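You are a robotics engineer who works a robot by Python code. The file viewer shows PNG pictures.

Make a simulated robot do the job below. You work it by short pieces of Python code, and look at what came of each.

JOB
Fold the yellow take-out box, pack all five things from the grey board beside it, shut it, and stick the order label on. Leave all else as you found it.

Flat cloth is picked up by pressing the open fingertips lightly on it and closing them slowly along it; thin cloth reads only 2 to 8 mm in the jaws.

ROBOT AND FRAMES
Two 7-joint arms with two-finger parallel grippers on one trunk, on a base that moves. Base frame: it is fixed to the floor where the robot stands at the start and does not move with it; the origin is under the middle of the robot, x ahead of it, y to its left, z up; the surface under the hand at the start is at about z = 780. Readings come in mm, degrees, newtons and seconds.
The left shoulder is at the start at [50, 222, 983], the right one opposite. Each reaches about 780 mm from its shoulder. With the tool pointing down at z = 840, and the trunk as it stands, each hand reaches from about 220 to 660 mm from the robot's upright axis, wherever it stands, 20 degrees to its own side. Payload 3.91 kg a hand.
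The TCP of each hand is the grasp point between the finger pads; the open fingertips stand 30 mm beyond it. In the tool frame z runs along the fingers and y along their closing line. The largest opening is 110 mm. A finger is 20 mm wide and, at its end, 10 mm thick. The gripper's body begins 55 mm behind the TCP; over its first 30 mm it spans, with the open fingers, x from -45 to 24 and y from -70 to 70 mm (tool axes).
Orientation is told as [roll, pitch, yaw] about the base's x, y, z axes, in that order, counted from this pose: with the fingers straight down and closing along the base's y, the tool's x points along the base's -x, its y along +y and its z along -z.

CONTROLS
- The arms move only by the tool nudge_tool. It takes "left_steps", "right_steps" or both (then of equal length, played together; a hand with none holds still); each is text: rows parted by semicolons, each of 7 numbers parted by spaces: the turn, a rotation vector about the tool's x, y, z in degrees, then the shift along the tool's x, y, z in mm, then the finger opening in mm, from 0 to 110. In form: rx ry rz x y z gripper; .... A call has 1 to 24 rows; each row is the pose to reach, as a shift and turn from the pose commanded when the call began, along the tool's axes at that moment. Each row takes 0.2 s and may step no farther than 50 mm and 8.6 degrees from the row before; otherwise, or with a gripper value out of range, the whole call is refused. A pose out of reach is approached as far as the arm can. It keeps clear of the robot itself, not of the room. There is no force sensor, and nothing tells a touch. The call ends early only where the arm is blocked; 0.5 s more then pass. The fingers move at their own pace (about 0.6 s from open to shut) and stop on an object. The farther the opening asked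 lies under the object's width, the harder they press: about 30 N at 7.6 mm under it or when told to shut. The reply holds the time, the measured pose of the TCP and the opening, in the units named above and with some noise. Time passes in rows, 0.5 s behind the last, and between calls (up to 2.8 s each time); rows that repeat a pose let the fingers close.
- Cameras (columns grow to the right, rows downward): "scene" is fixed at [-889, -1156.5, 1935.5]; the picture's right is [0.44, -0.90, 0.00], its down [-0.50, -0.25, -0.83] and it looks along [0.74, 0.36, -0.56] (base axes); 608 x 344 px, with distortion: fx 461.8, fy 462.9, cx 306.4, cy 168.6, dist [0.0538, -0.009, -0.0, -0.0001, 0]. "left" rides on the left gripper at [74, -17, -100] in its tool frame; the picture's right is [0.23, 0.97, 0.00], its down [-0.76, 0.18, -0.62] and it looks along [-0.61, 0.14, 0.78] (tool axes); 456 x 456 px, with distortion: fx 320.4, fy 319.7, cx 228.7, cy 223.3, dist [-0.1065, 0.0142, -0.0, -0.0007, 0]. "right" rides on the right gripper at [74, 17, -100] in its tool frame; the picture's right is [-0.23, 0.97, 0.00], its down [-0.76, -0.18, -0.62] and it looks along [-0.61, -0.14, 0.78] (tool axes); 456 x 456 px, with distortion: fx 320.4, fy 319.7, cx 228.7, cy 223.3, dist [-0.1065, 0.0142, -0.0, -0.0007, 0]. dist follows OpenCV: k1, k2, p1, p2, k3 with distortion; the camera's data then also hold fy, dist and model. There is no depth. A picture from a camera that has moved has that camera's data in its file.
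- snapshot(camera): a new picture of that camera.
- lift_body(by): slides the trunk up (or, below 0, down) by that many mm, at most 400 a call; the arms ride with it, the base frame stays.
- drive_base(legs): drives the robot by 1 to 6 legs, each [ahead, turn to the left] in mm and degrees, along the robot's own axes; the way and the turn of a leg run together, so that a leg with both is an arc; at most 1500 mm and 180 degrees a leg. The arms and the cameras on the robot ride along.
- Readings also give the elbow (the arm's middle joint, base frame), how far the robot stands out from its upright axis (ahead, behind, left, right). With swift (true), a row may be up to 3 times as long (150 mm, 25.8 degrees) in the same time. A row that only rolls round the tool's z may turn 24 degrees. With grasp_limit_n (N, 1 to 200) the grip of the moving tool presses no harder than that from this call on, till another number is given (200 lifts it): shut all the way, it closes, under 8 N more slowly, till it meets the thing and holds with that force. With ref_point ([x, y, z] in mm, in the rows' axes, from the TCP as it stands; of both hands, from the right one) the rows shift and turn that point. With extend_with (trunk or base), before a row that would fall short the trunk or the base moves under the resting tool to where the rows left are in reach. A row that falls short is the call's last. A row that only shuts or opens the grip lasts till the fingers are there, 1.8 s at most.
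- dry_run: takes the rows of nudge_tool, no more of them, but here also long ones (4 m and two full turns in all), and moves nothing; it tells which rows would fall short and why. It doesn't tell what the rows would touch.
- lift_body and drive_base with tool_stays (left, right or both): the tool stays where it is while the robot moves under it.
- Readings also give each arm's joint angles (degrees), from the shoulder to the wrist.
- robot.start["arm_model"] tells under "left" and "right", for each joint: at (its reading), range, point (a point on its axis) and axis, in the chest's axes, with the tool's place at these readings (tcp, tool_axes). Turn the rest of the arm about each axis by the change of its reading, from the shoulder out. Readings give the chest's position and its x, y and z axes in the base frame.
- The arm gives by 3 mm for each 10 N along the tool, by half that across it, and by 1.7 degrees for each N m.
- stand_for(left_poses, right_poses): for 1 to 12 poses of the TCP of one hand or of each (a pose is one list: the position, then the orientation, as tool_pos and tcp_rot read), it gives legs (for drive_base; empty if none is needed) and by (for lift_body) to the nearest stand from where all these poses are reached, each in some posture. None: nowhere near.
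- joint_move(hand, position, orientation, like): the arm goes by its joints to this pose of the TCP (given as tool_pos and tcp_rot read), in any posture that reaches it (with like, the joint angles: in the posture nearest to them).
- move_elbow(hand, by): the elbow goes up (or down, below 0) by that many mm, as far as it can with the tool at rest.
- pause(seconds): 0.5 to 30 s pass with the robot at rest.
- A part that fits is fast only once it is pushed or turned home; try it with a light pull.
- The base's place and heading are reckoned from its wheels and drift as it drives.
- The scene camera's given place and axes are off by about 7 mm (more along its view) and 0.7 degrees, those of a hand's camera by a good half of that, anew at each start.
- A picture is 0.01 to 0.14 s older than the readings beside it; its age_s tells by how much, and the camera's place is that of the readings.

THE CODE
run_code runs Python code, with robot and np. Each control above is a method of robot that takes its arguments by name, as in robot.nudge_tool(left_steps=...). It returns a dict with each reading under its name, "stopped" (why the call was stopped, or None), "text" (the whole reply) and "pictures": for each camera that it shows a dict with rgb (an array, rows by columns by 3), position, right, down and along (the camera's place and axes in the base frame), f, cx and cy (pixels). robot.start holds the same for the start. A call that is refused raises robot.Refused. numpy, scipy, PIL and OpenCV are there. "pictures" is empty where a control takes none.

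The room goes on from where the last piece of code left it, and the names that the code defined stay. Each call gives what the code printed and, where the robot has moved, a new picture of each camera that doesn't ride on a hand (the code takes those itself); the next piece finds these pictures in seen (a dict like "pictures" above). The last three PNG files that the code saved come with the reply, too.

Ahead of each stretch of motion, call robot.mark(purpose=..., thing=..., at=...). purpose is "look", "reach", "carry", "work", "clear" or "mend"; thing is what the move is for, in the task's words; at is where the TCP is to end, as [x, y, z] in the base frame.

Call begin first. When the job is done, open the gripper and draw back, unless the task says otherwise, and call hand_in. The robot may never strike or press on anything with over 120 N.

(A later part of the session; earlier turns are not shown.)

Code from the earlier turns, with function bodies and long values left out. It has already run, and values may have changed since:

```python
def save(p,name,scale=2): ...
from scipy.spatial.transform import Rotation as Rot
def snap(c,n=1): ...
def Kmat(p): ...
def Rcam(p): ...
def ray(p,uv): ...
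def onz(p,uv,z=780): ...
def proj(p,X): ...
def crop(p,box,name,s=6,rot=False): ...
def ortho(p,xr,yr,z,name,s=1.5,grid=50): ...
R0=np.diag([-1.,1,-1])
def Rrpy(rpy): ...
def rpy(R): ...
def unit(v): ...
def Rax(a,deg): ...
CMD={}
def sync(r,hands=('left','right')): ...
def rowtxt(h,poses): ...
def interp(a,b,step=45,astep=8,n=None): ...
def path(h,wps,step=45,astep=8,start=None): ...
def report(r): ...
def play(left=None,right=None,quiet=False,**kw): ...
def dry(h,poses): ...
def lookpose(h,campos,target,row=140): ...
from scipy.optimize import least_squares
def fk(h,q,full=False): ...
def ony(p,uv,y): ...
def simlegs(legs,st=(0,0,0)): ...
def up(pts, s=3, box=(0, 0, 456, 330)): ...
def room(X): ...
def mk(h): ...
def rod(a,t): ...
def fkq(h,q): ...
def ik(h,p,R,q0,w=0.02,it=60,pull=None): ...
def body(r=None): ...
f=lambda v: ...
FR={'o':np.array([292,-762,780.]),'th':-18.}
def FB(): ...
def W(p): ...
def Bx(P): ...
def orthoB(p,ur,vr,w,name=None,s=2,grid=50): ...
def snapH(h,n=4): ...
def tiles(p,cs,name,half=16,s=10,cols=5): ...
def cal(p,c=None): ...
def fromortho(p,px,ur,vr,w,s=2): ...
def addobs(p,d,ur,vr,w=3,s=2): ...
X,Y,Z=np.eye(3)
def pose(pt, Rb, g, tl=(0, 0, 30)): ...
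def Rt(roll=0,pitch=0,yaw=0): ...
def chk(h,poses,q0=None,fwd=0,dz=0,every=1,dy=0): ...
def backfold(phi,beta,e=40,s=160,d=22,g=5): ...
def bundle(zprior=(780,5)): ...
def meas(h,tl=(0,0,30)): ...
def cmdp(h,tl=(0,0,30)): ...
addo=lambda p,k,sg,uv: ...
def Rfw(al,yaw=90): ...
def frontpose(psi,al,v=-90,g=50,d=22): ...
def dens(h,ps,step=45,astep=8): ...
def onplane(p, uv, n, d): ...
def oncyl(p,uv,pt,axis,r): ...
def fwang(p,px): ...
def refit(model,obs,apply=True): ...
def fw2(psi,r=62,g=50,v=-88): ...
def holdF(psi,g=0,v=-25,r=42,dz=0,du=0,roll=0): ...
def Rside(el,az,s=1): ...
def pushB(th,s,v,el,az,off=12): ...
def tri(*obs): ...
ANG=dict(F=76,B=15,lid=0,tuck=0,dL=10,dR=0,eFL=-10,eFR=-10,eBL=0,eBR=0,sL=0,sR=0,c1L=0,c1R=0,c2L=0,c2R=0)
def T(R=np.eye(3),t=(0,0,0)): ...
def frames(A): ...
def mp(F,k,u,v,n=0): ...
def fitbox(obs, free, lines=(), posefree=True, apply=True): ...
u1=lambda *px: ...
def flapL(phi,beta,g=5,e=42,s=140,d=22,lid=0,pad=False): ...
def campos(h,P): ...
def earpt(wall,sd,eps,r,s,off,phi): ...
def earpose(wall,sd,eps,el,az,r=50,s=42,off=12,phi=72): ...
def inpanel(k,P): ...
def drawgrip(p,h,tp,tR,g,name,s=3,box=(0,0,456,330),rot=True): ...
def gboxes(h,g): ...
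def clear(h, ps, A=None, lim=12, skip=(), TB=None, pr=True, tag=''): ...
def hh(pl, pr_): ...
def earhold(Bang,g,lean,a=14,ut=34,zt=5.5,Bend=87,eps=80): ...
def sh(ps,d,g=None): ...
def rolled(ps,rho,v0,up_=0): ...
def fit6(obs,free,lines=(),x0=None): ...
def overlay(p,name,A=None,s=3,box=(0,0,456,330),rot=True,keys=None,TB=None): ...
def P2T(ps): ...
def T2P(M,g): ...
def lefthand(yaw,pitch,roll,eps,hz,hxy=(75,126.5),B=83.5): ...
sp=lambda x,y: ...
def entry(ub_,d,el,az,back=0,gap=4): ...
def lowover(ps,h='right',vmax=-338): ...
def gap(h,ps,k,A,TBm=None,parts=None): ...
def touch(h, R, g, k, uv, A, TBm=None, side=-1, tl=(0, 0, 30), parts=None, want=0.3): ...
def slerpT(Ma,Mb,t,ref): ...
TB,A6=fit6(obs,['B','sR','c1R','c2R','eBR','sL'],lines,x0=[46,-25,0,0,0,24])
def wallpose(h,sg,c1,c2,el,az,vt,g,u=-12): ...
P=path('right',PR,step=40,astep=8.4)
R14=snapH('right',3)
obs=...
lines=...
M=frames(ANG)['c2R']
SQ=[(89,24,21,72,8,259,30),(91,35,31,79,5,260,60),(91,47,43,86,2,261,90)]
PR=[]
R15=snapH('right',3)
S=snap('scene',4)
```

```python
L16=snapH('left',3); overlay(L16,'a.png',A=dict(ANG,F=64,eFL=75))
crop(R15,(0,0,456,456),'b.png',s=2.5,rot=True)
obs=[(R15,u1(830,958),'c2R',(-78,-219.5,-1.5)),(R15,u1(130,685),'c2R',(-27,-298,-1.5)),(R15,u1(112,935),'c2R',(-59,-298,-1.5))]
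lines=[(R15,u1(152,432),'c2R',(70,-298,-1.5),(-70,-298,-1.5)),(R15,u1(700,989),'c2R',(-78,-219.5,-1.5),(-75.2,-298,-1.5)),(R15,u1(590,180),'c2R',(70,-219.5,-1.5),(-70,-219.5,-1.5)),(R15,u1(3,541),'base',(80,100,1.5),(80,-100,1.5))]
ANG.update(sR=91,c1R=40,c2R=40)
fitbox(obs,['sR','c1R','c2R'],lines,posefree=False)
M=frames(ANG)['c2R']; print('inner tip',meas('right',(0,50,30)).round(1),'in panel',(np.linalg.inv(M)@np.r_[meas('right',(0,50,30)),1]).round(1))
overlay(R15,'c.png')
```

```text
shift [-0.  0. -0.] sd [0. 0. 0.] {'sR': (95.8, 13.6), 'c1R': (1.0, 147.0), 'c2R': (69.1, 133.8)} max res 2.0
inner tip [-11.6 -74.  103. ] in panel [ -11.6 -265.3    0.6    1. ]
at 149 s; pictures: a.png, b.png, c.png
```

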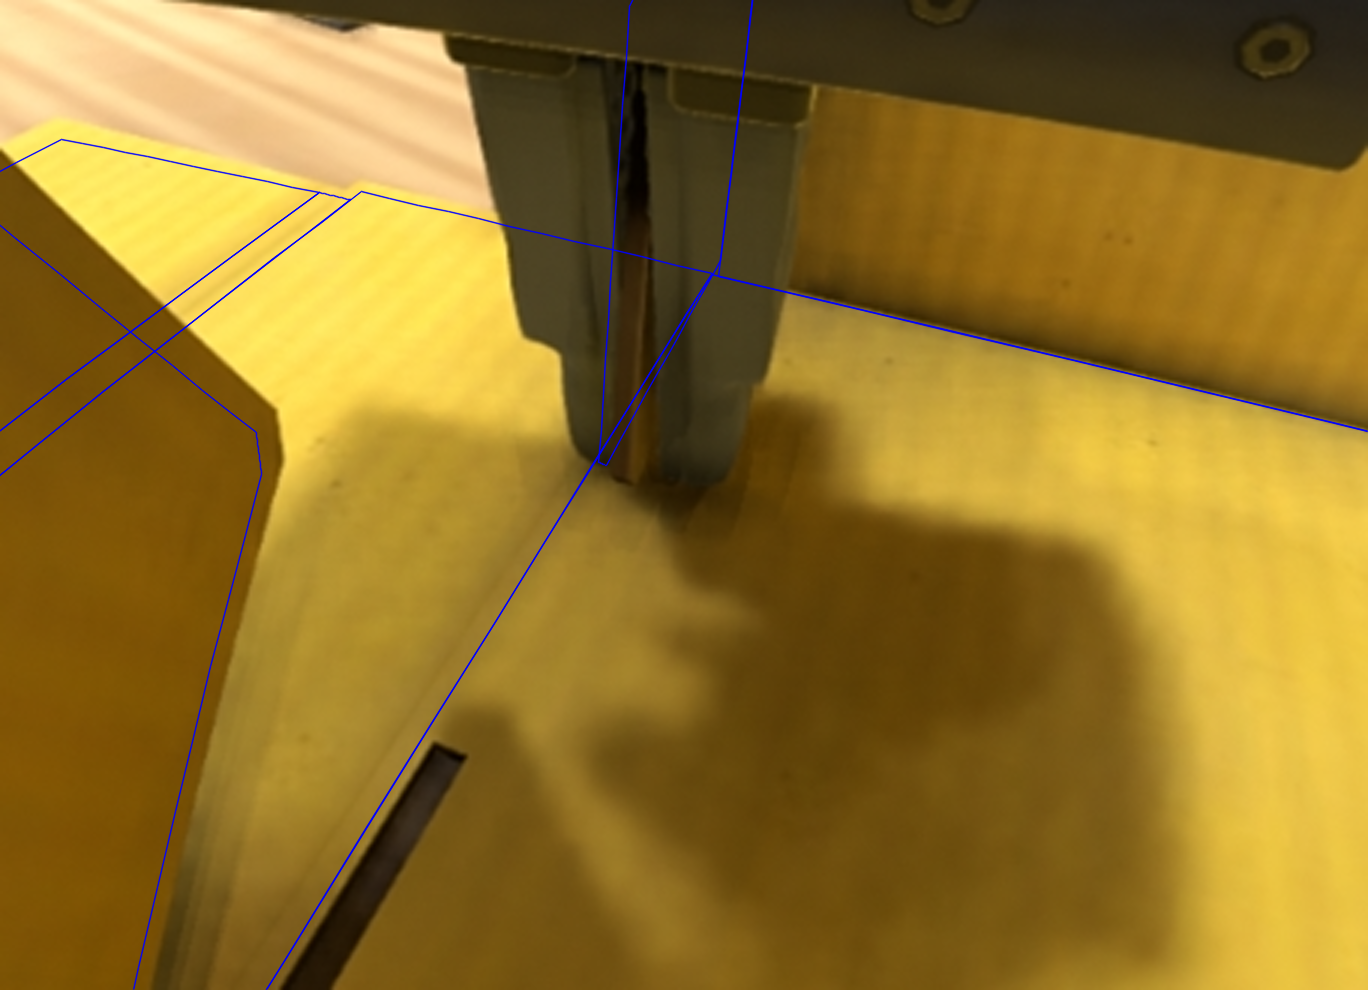

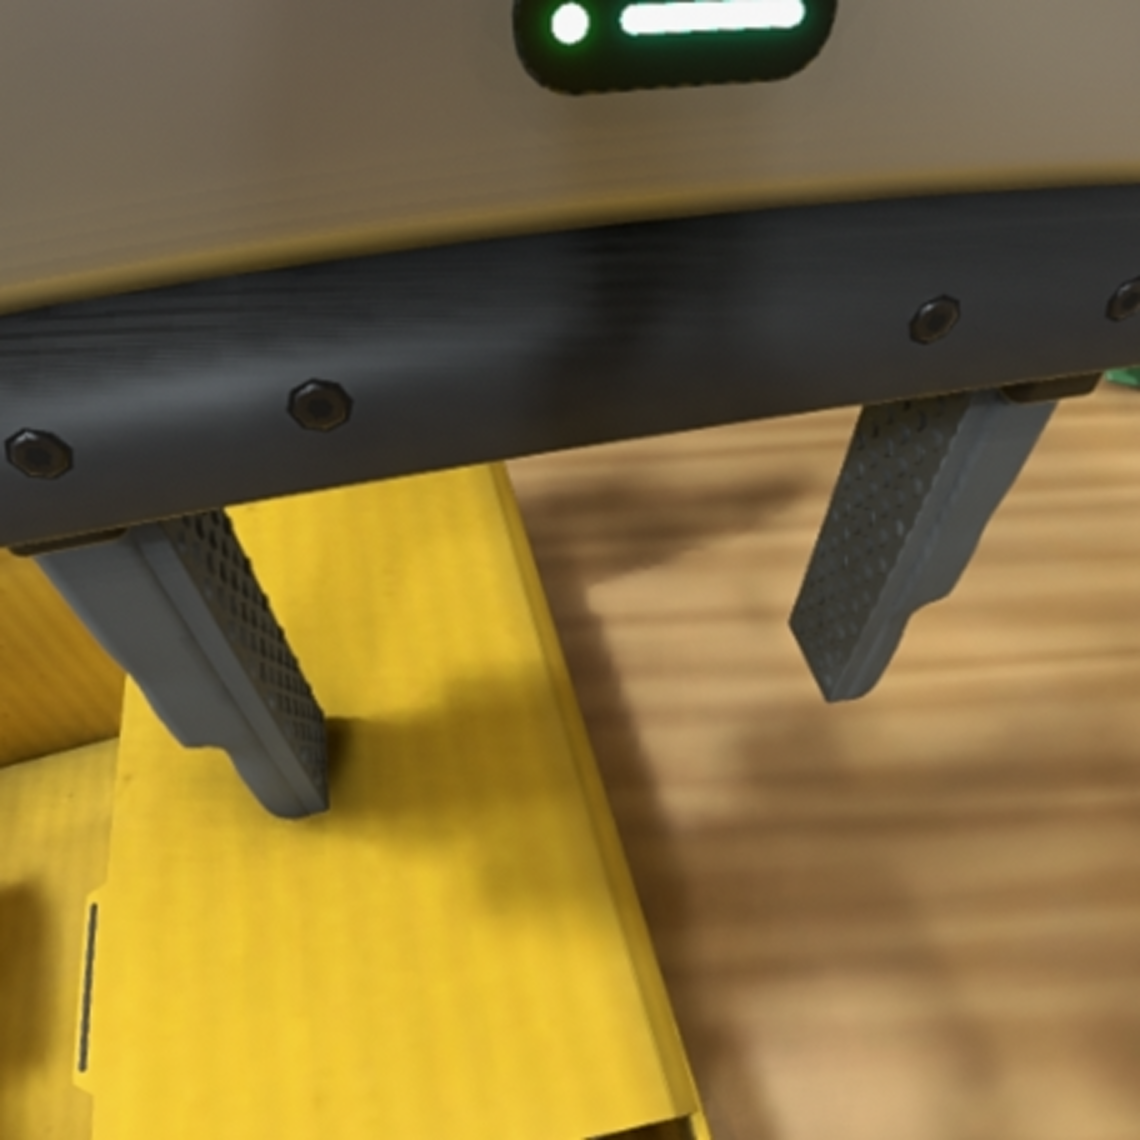

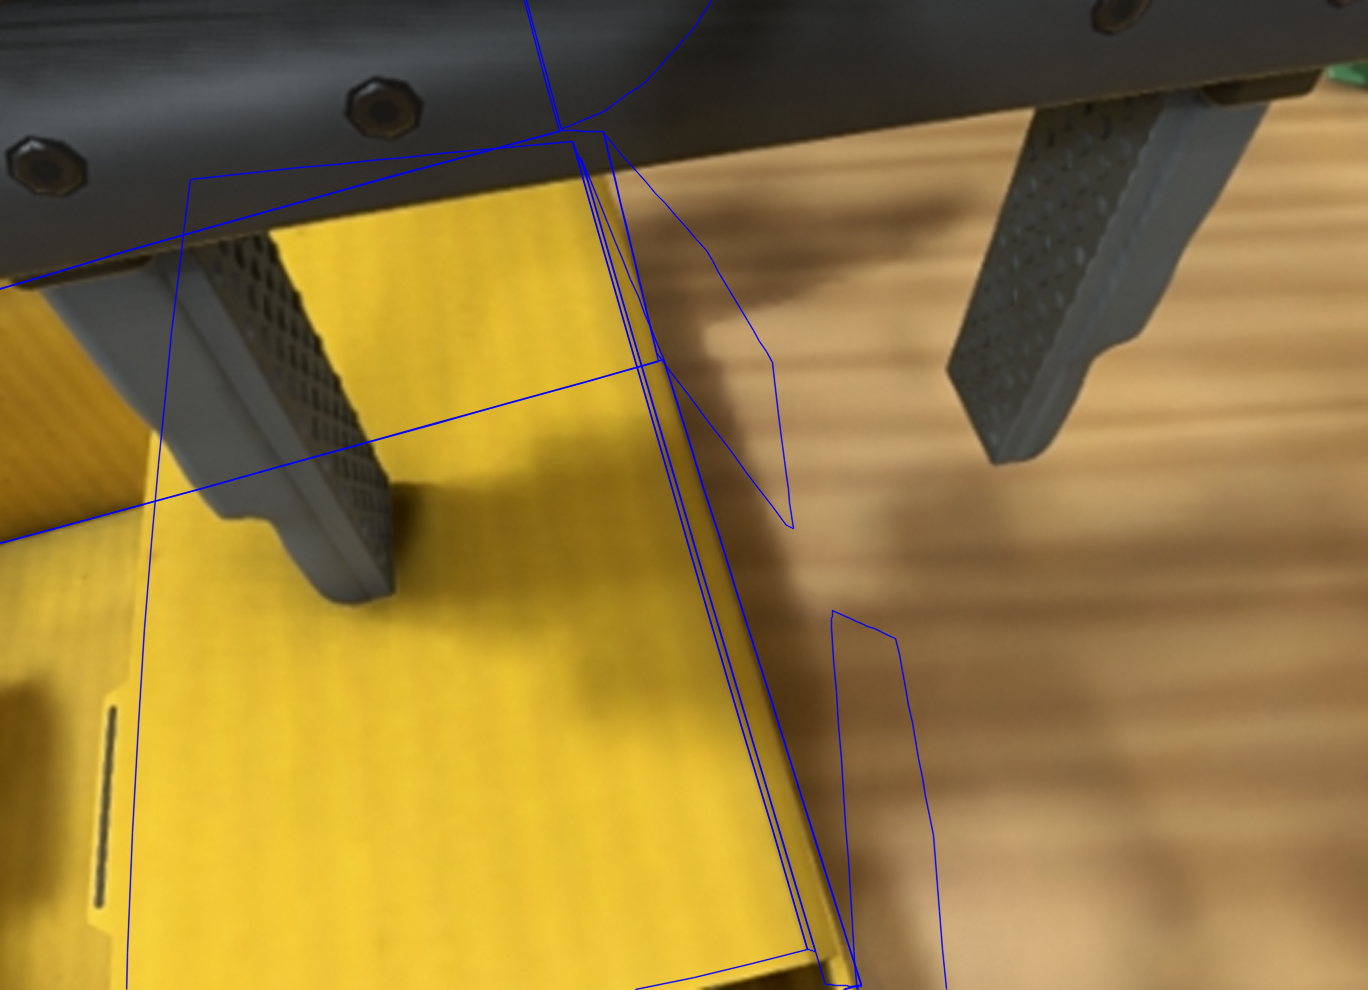

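```python
ANG.update(sR=92,c1R=38,c2R=37,F=62,eFR=92,eBR=90)
def fpose(h,A,u,vt,yaw,lean,g,want=0.3,roll=0):
    # pivot finger on the inner wall, the other finger swung round towards the front wall
    s=1 if h=='left' else -1; n='L' if s>0 else 'R'
    R=Rax(X,-s*roll)@Rax(Z,s*yaw)@Rax(X,-s*lean)@R0
    return touch(h,R,g,'c2'+n,(u,s*vt),A,tl=(0,-s*(g/2+5),30),want=want,parts=('tip+','fin+') if s<0 else ('tip-','fin-'))
Aup=dict(c1R=35,c2R=34)
SQ=[(-12,8,2,92),(-16,24,0,98),(-20,40,0,104),(-24,56,0,108),(-28,70,5,108),(-29,82,15,108),(-29,90,24,108)]
PR=[fpose('right',Aup,u,264,y,l,g) for u,y,l,g in SQ]
P=path('right',PR,astep=8.5)
for ps in P: clear('right',ps,Aup,lim=15,tag=f'{Bx(ps[0]+ps[1]@[0,ps[2]/2+5,30]).round()} {Bx(ps[0]+ps[1]@[0,-ps[2]/2,30]).round()} {hh(CMD["left"],ps)[0]}')
chk('right',P,every=3); dry('right',P)
```

```text
[-12. -79. 109.] [ -25. -175.  106.] 120 c2R:tip++1
[-14. -79. 110.] [ -42. -175.  108.] 117 c2R:tip++1
[-16. -79. 110.] [ -58. -173.  110.] 115 c2R:tip++1
[-18. -79. 110.] [ -74. -169.  110.] 106 c2R:tip++0
[-20. -80. 111.] [ -90. -163.  111.] 96 c2R:tip++0
[-22. -79. 111.] [-104. -153.  111.] 83 c2R:tip++0
[-24. -80. 111.] [-118. -143.  111.] 72 c2R:tip++1
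[-26. -79. 110.] [-126. -131.  106.] 66 c2R:tip++1
[-28. -80. 110.] [-134. -118.  101.] 60 c2R:tip++0
[-28. -79. 111.] [-136. -106.   91.] 57 c2R:tip++1
[-29. -80. 111.] [-137.  -95.   82.] 55 c2R:tip++1
[-29. -80. 112.] [-135.  -87.   74.] 54 F:tip-+13 c2R:tip++1
[-29. -80. 112.] [-132.  -80.   66.] 53 F:tip-+13 c2R:tip++2
0 [  52.   33.  -48.   89.   59. -105.   32.] err 0.0 0.0 elb [ 263. -370. -147.]
3 [  46.   32.  -41.   97.   54. -112.   57.] err 0.0 0.0 elb [ 246. -369. -170.]
6 [  44.   35.  -42.  105.   57. -112.   87.] err 0.0 0.0 elb [ 234. -383. -171.]
9 [  27.   30.  -28.  116.   42. -112.  101.] err 0.0 0.0 elb [ 187. -361. -226.]
12 [   7.    8.  -11.  126.   11. -108.   91.] err 0.0 0.0 elb [ 108. -258. -290.]
every row is in reach
at 149 s; pictures: scene
```

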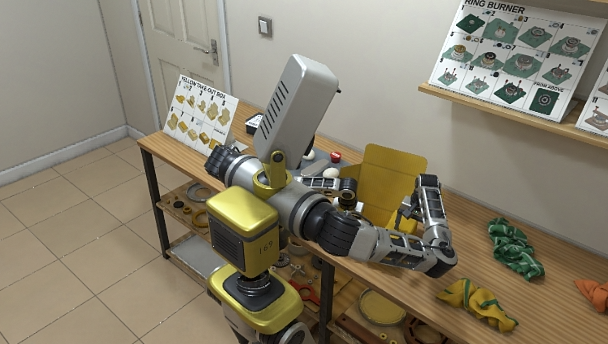

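```python
Aup=dict(c1R=36,c2R=35)
SQ=[(-12,8,2,92),(-16,24,0,98),(-20,40,0,104),(-24,56,0,108),(-29,70,6,108),(-31,82,17,108),(-32,90,28,108)]
PR=[fpose('right',Aup,u,264,y,l,g) for u,y,l,g in SQ]
P=path('right',PR,astep=8.5)
for ps in P[-4:]: clear('right',ps,Aup,lim=15,tag=f'{Bx(ps[0]+ps[1]@[0,ps[2]/2+5,30]).round()} {Bx(ps[0]+ps[1]@[0,-ps[2]/2,30]).round()} {hh(CMD["left"],ps)[0]}')
robot.mark(purpose='mend',thing='front wall of the box',at=list(PR[-1][0]))
r=play(right=P)
R16=snapH('right',3); overlay(R16,'a.png',A=dict(ANG,**Aup))
S=snap('scene',4); crop(S,(340,150,480,290),'b.png',s=7)
```

```text
[-29. -79. 109.] [-137. -105.   86.] 60 c2R:tip++1
[-31. -79. 110.] [-138.  -94.   76.] 59 c2R:tip++1
[-31. -79. 110.] [-135.  -86.   67.] 59 F:tip-+15 c2R:tip++0
[-32. -79. 111.] [-132.  -79.   58.] 60 c2R:tip++0
left [383.6, -725.0, 813.5] [1.2, -15.2, 5.9] open 2.6 err [-1.1 -1.3  7.4] 1.4 q [43.6, 13.0, -63.2, 86.6, 28.7, -96.1, 80.7] elb [252.6, -457.5, 975.6]
right [256.9, -922.7, 889.9] [28.4, 0.3, -91.1] open 108.0 err [-0.5 -1.1  0.5] 0.6 q [30.2, 50.5, -51.1, 128.5, 35.4, -80.6, 136.0] elb [-46.8, -1109.8, 1016.2]
t 151.8 stopped None chest [-73.2, -641.9, 1182.5] base [-73.3, -638.1, -17.1]
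at 152 s; pictures: scene, a.png, b.png
```

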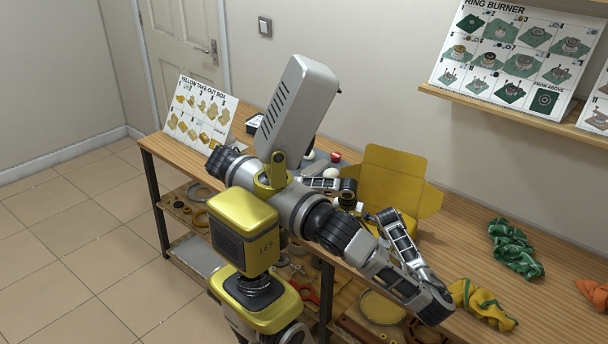

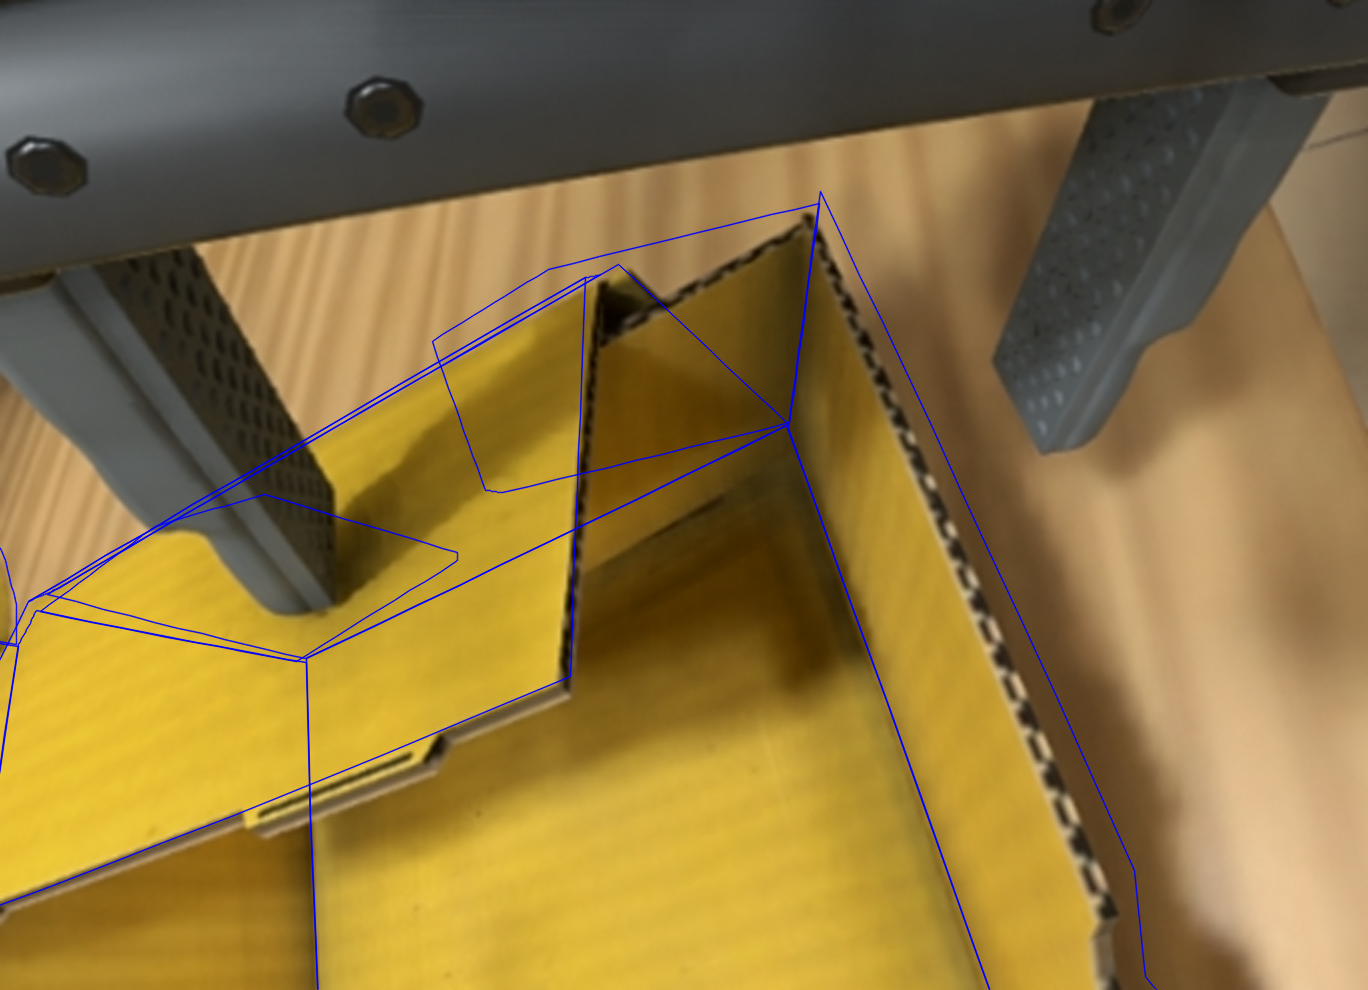

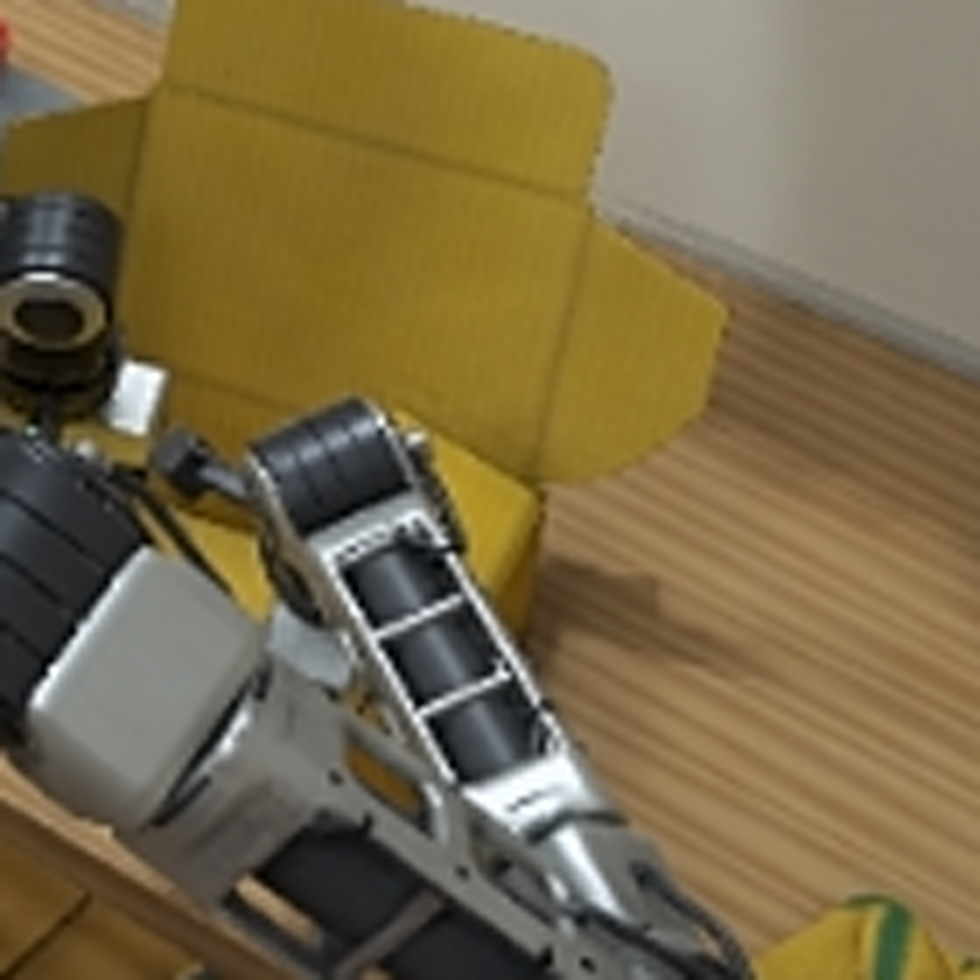

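```python
def fold2(h,sg,c1,c2,lean,g,vt,roll=0,un=-86.5):
    s=1 if h=='left' else -1; n='L' if s>0 else 'R'
    A={'s'+n:sg,'c1'+n:c1,'c2'+n:c2,'F':86.5,'eF'+n:90}
    ps=fpose(h,A,un+(g+5)*np.cos(np.radians(lean)),vt,90,lean,g,roll=roll)
    near=Bx(ps[0]+ps[1]@[0,s*g/2,30]); ps=sh(ps,(un-near[0],0,0))
    clear(h,ps,A,lim=10,tag=f'{c1+c2} far {Bx(ps[0]+ps[1]@[0,-s*(g/2+5),30]).round()} near {Bx(ps[0]+ps[1]@[0,s*g/2,30]).round()}')
    return ps
SQ=[(91,36,35,28,108,264,0),(91,46,44,24,105,264,0),(91,56,54,20,100,264,0),(90,65,63,15,96,265,-2),(90,73,72,10,93,267,-4)]
PR=[fold2('right',*q_) for q_ in SQ]
P=path('right',PR,step=20,astep=8.4); print(len(P),hh(CMD['left'],P[-1])); dry('right',P)
robot.mark(purpose='work',thing='right inner wall of the box',at=list(PR[-1][0]))
r=play(right=P)
R17=snapH('right',3); overlay(R17,'a.png',A=dict(ANG,sR=90,c1R=73,c2R=72,F=86.5,eFR=90))
S=snap('scene',4); crop(S,(340,150,480,290),'b.png',s=7)
```

```text
71 far [ 13. -81. 112.] near [-87. -81.  59.] F:tip-+0,fin-+9 c2R:tip++2
90 far [ 14. -76.  94.] near [-87. -76.  49.] F:tip-+2,fin-+8 c2R:tip++1
110 far [ 12. -75.  80.] near [-86. -75.  44.] F:tip-+2,fin-+7 c2R:tip++1
128 far [ 11. -79.  67.] near [-86. -80.  41.] F:tip-+1,fin-+6 c2R:tip++1
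145 far [ 10. -85.  54.] near [-86. -86.  37.] F:tip-+2,fin-+4 c2R:tip++0,tip-+9
7 (30, 'left.body2', 'right.cam')
every row is in reach
left [384.1, -724.7, 814.4] [1.0, -15.3, 6.1] open 2.6 err [-0.6 -1.   8.3] 1.6 q [43.6, 12.9, -63.2, 86.6, 28.6, -96.2, 81.0] elb [257.3, -457.0, 975.1]
right [308.2, -925.8, 854.2] [10.3, -3.8, -90.2] open 92.6 err [-1.4  0.2 -0.1] 0.6 q [43.1, 35.1, -56.6, 103.8, 45.2, -93.7, 126.1] elb [36.3, -1074.2, 1004.0]
t 153.6 stopped None chest [-73.4, -642.4, 1180.1] base [-73.3, -638.0, -17.1]
at 154 s; pictures: scene, a.png, b.png
```

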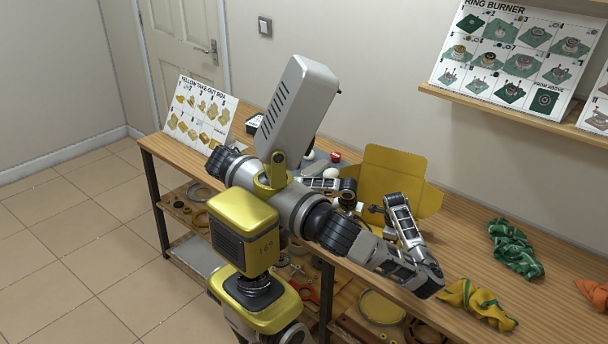

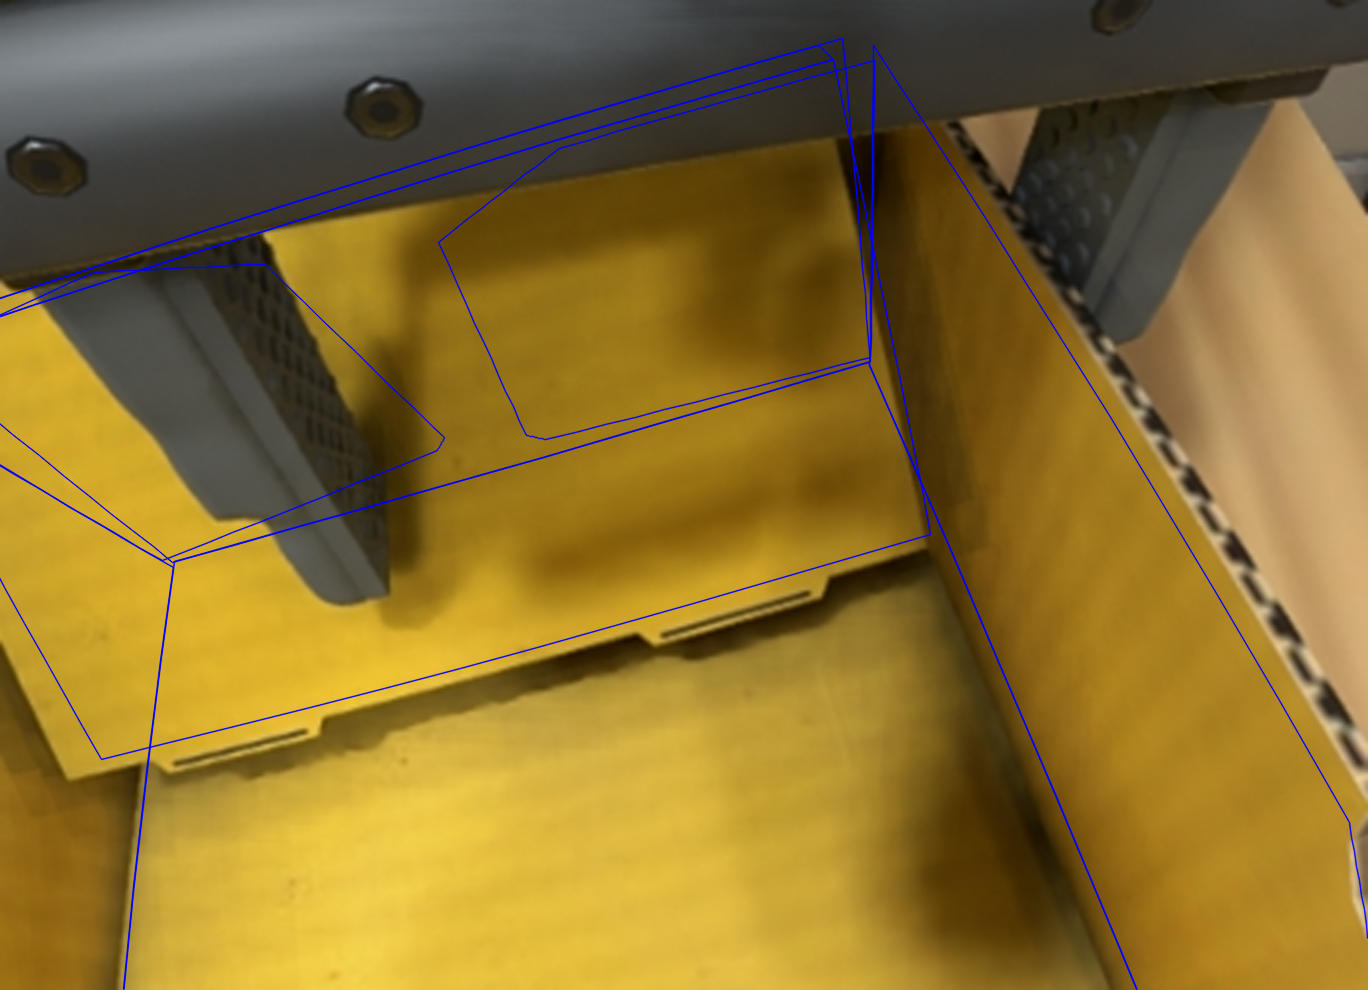

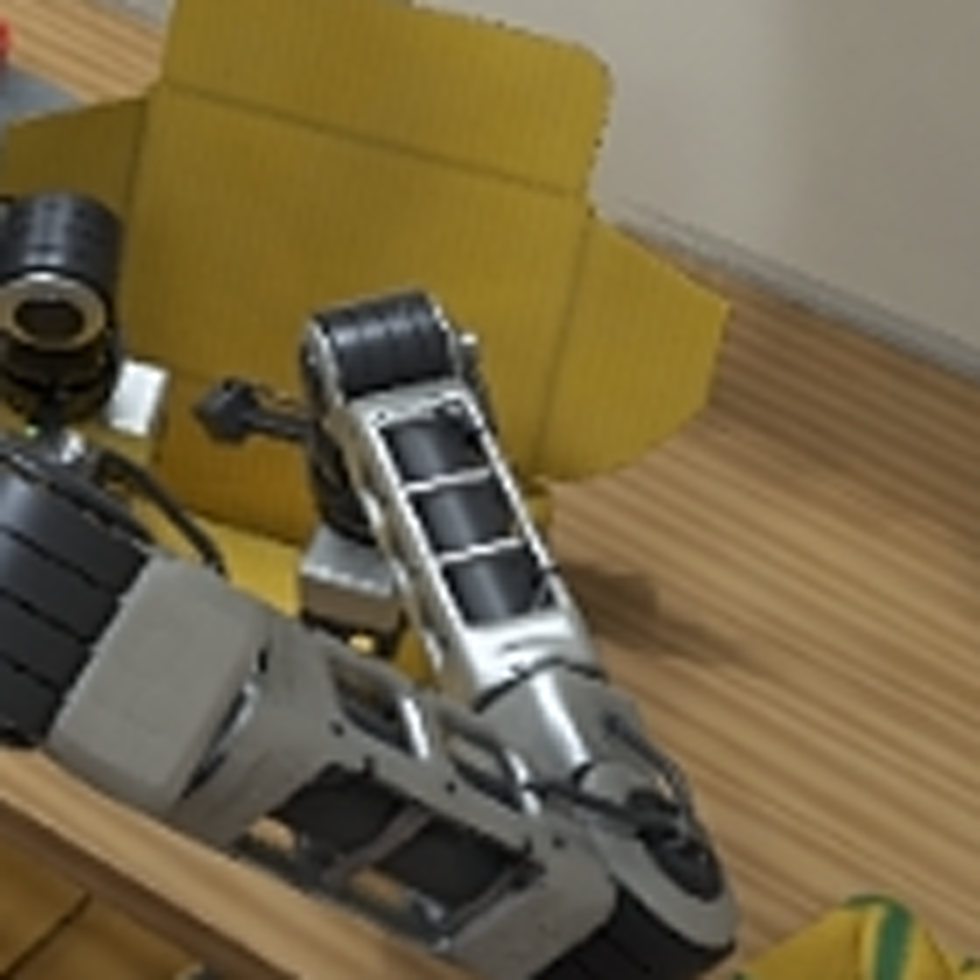

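```python
def farpose(h,u,v,z,lean,g,roll,yaw=90):
    s=1 if h=='left' else -1
    R=Rax(X,-s*roll)@Rax(Z,s*yaw)@Rax(X,-s*lean)@R0
    return pose((u,v,z),R,g,tl=(0,-s*(g/2+5),30))
PR=[farpose('right',10,-93,44,7,92,-5),farpose('right',10,-103,36,5,92,-5),farpose('right',10,-110,30,3,92,-5),farpose('right',10,-114,27,3,92,-5)]
r=play(right=PR)
print(meas('right',(0,51,30)).round(1),cmdp('right',(0,51,30)).round(1))
R18=snapH('right',3); crop(R18,(0,0,456,330),'a.png',s=3,rot=True)
S=snap('scene',4); crop(S,(340,150,480,290),'b.png',s=7)
```

```text
left [383.8, -731.5, 814.8] [0.7, -15.5, 6.5] open 2.5 err [-0.9 -7.8  8.7] 2.0 q [43.7, 12.0, -63.4, 86.0, 28.3, -95.9, 81.6] elb [255.4, -464.5, 973.5]
right [311.9, -941.3, 839.5] [4.3, -3.2, -87.9] open 92.8 err [-0.8 13.3  5.3] 3.6 q [44.5, 34.0, -56.7, 95.8, 49.2, -94.2, 119.0] elb [45.2, -1071.0, 1004.6]
t 154.9 stopped None chest [-73.4, -642.0, 1180.2] base [-73.3, -638.1, -17.1]
[  9.7 -97.2  33.4] [  10. -114.   27.]
at 156 s; pictures: scene, a.png, b.png
```

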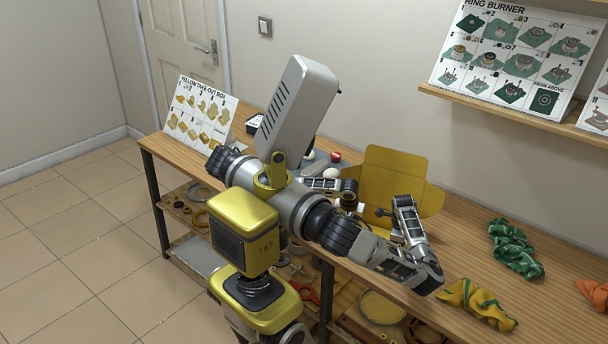

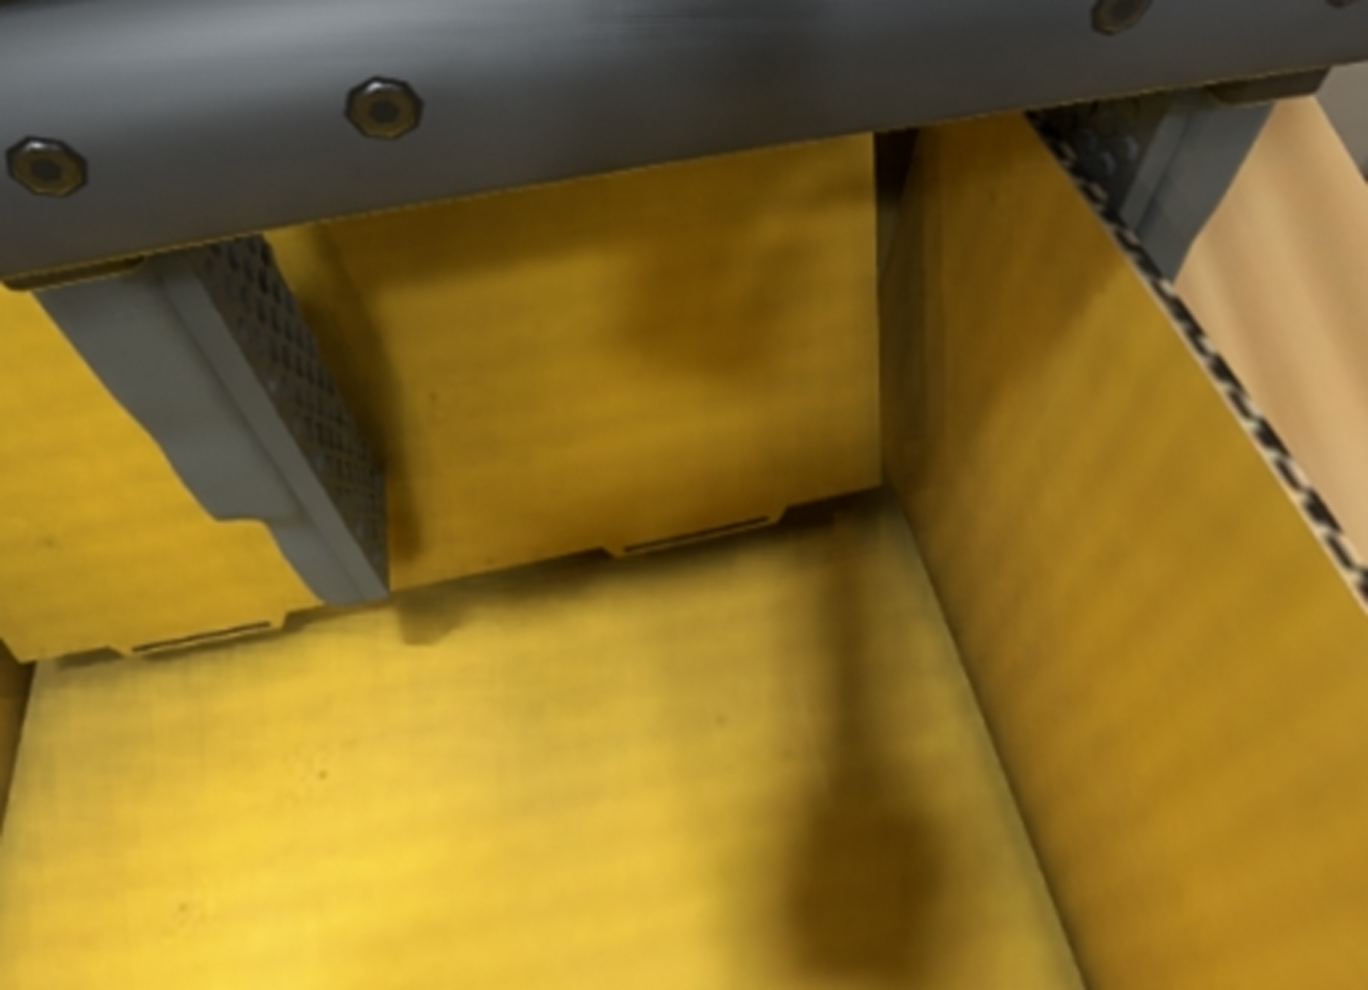

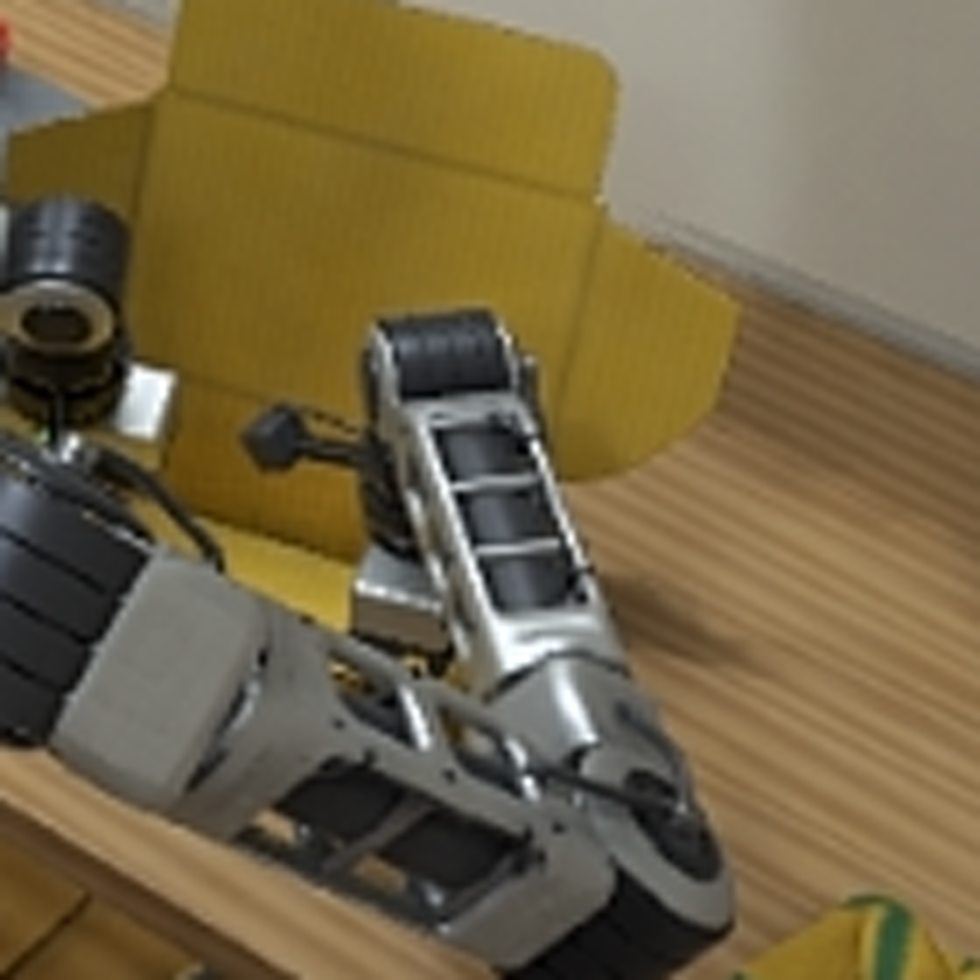

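```python
crop(R18,(130,120,330,230),'a.png',s=7,rot=True)
crop(R18,(330,90,456,200),'b.png',s=8,rot=True)
def rigidfit(obs,lines,M0):
    def Mx(x): return T(t=x[:3])@M0@T(t=(0,-298,0))@T(Rot.from_rotvec(np.radians(x[3:])).as_matrix())@T(t=(0,298,0))
    def res(x):
        M=Mx(x); out=[]; wp=lambda m: W((M@np.r_[m,1])[:3])
        for p,uv,m in obs:
            c=cal(p); d=ray(c,uv)[0]; e=wp(m)-c['position']; out+=list(e-(e@d)*d)
        for p,uv,m1,m2 in lines:
            c=cal(p); d=ray(c,uv)[0]; a,b=wp(m1),wp(m2); out.append((a-c['position'])@unit(np.cross(d,b-a)))
        return np.r_[out,x*0.003,x[4:]*0.3]
    s=least_squares(res,np.zeros(6)); print('res',np.abs(s.fun).max().round(2),s.x.round(1)); return Mx(s.x)
for p,o,l in ((R18,[((881,485),(-75.2,-298,-1.5)),((20,661),(75.2,-298,-1.5))],[(874,133),(0,632)]),(R17,[((930,547),(-75.2,-298,-1.5)),((68,779),(75.2,-298,-1.5))],[(836,141),(0,641)])):
    M=rigidfit([(p,u1(*a),m) for a,m in o],[(p,u1(*l[0]),(-78,-219.5,-1.5),(-75.2,-298,-1.5)),(p,u1(*l[1]),(78,-219.5,-1.5),(75.2,-298,-1.5))],frames(dict(ANG,sR=90,c1R=80,c2R=80))['c2R'])
    for m in ((-75,-298),(75,-298),(0,-219.5)): print(m,(M@[m[0],m[1],0,1])[:3].round(1))
    Mi=np.linalg.inv(M); c=cal(p)
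    for px in ([(615,557),(775,522),(128,657),(280,628)] if p is R18 else [(655,645),(822,598),(168,773),(318,735)]):
        o_=(Mi@np.r_[Bx(c['position']),1])[:3]; d=Mi[:3,:3]@FB().T@ray(c,u1(*px))[0]; q=o_+d*((-1.5-o_[2])/d[2]); print('  tab',q.round(1),(M@np.r_[q,1])[:3].round(1))
for px in ((900,500),(1088,985),(35,665),(0,850)): print(Bx(onz(cal(R18),u1(*px),783)).round(1))
```

```text
res 0.21 [ 4.9 -7.4 -1.1 -0.4  0.7 -0.3]
(-75, -298) [ -70.  -101.1   11.2]
(75, -298) [ 79.9 -99.2  11.1]
(0, -219.5) [   5.4 -126.5   85.1]
  tab [ -28.8 -300.9   -1.5] [-23.9 -98.1   8.9]
  tab [ -56.4 -300.8   -1.5] [-51.5 -98.5   9. ]
  tab [  56.9 -301.6   -1.5] [ 61.8 -96.8   8.2]
  tab [  29.4 -301.6   -1.5] [ 34.3 -97.2   8.3]
res 0.09 [ 2.  21.7 15.1 20.5 -0.3 -0.3]
(-75, -298) [-73.  -70.9  27.8]
(75, -298) [ 77.  -71.2  26.9]
(0, -219.5) [   2.3 -122.1   87. ]
  tab [ -29.1 -300.9   -1.5] [-27.  -68.   26.3]
  tab [ -56.6 -301.1   -1.5] [-54.6 -67.8  26.3]
  tab [  56.8 -301.1   -1.5] [ 58.9 -68.   25.6]
  tab [  28.8 -300.9   -1.5] [ 30.9 -68.1  25.9]
[[ -74.7 -100.9    3. ]]
[[-76.3 -23.7   3. ]]
[[  83.8 -101.     3. ]]
[[ 82.7 -68.9   3. ]]
at 156 s; pictures: a.png, b.png
```

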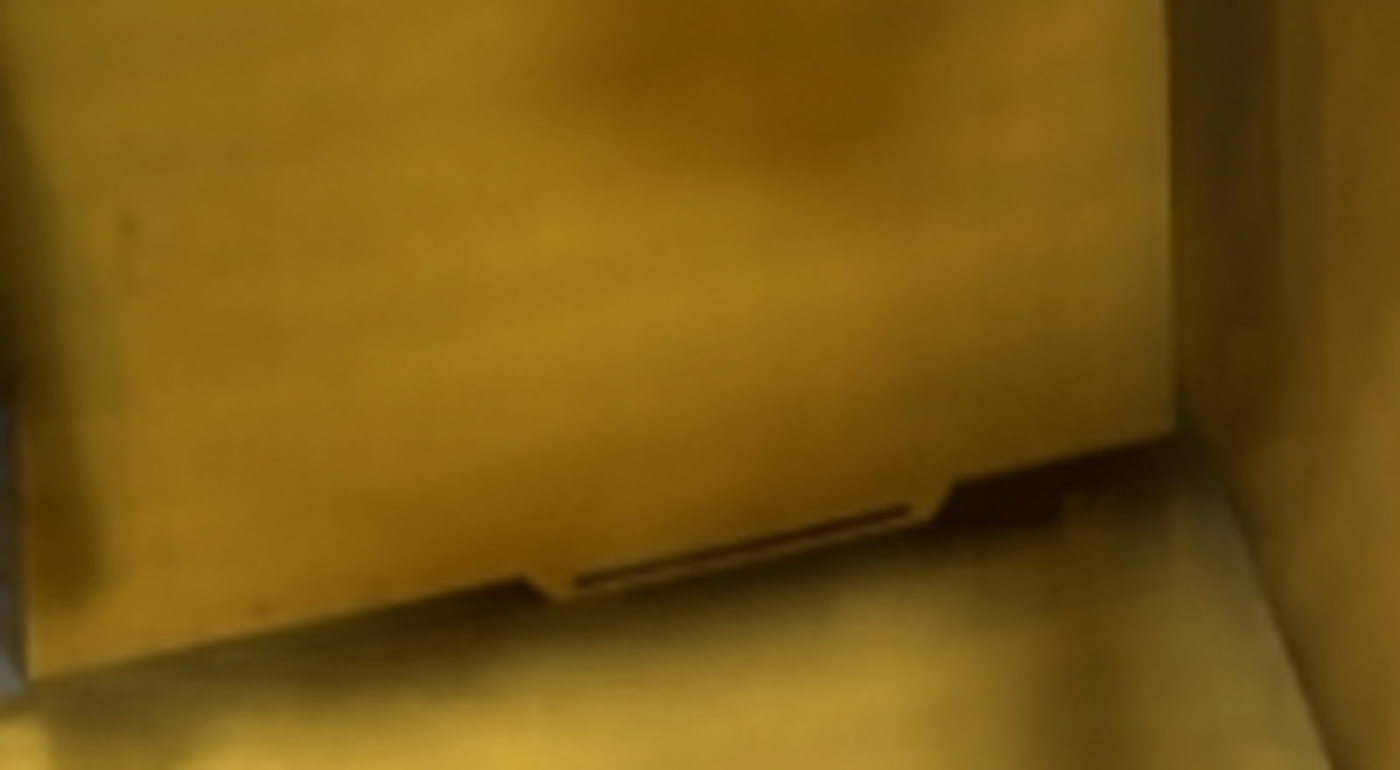

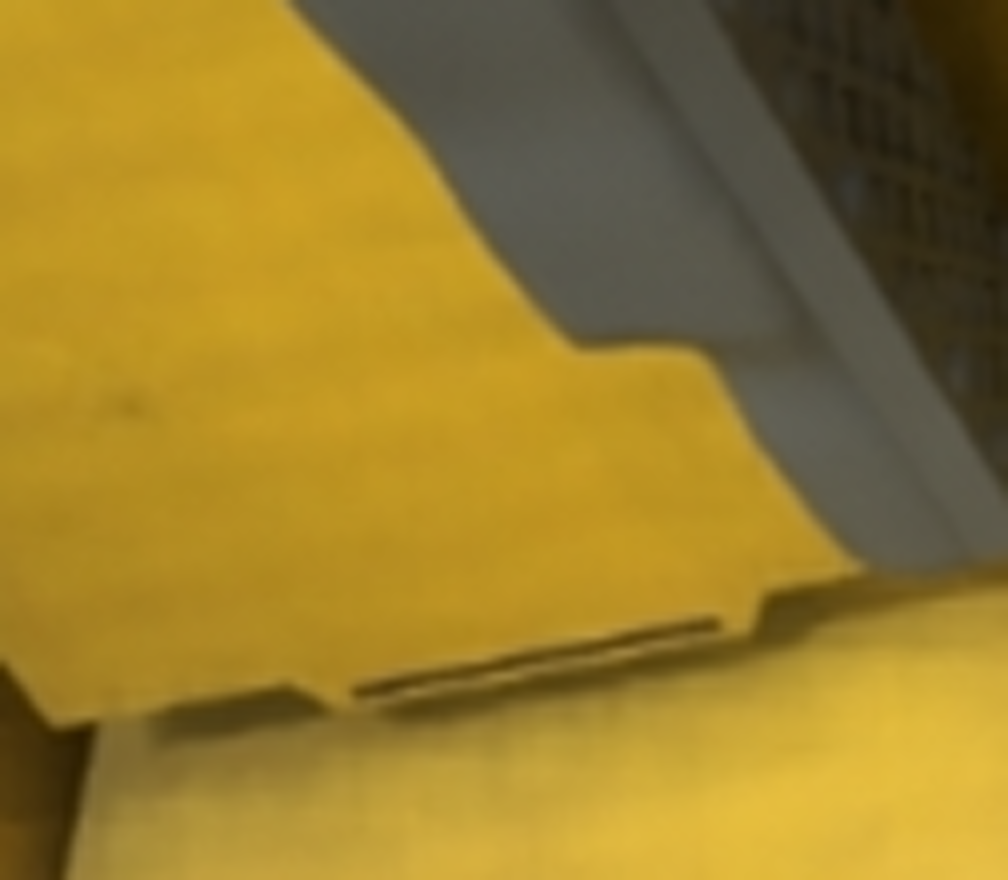

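```python
robot.mark(purpose='mend',thing='right inner wall of the box',at=list(farpose('right',10,-89,40,6,92,-5)[0]))
r=play(right=[farpose('right',10,-99,35,4,92,-5),farpose('right',10,-89,40,6,92,-5)])
print(meas('right',(0,51,30)).round(1),meas('left').round(1))
R19=snapH('right',3); overlay(R19,'a.png',A=dict(ANG,sR=90,c1R=79,c2R=79,F=86.5,eFR=90))
L17=snapH('left',3); overlay(L17,'b.png',A=dict(ANG,F=86.5))
```

```text
left [383.2, -729.0, 814.2] [0.9, -15.3, 5.5] open 2.5 err [-1.5 -5.3  8.1] 1.6 q [43.7, 12.7, -63.3, 86.6, 28.7, -95.8, 80.7] elb [254.0, -458.6, 976.4]
right [309.7, -930.9, 843.3] [6.2, -5.0, -90.5] open 92.7 err [-1.9 -1.1 -1.1] 0.3 q [43.9, 33.1, -57.1, 99.1, 45.9, -96.0, 124.3] elb [48.2, -1069.1, 1004.9]
t 156.5 stopped None chest [-73.3, -643.1, 1182.8] base [-73.3, -638.1, -17.1]
[  8.2 -89.9  39.1] [ 33.1 116.1   5.3]
at 157 s; pictures: scene, a.png, b.png
```

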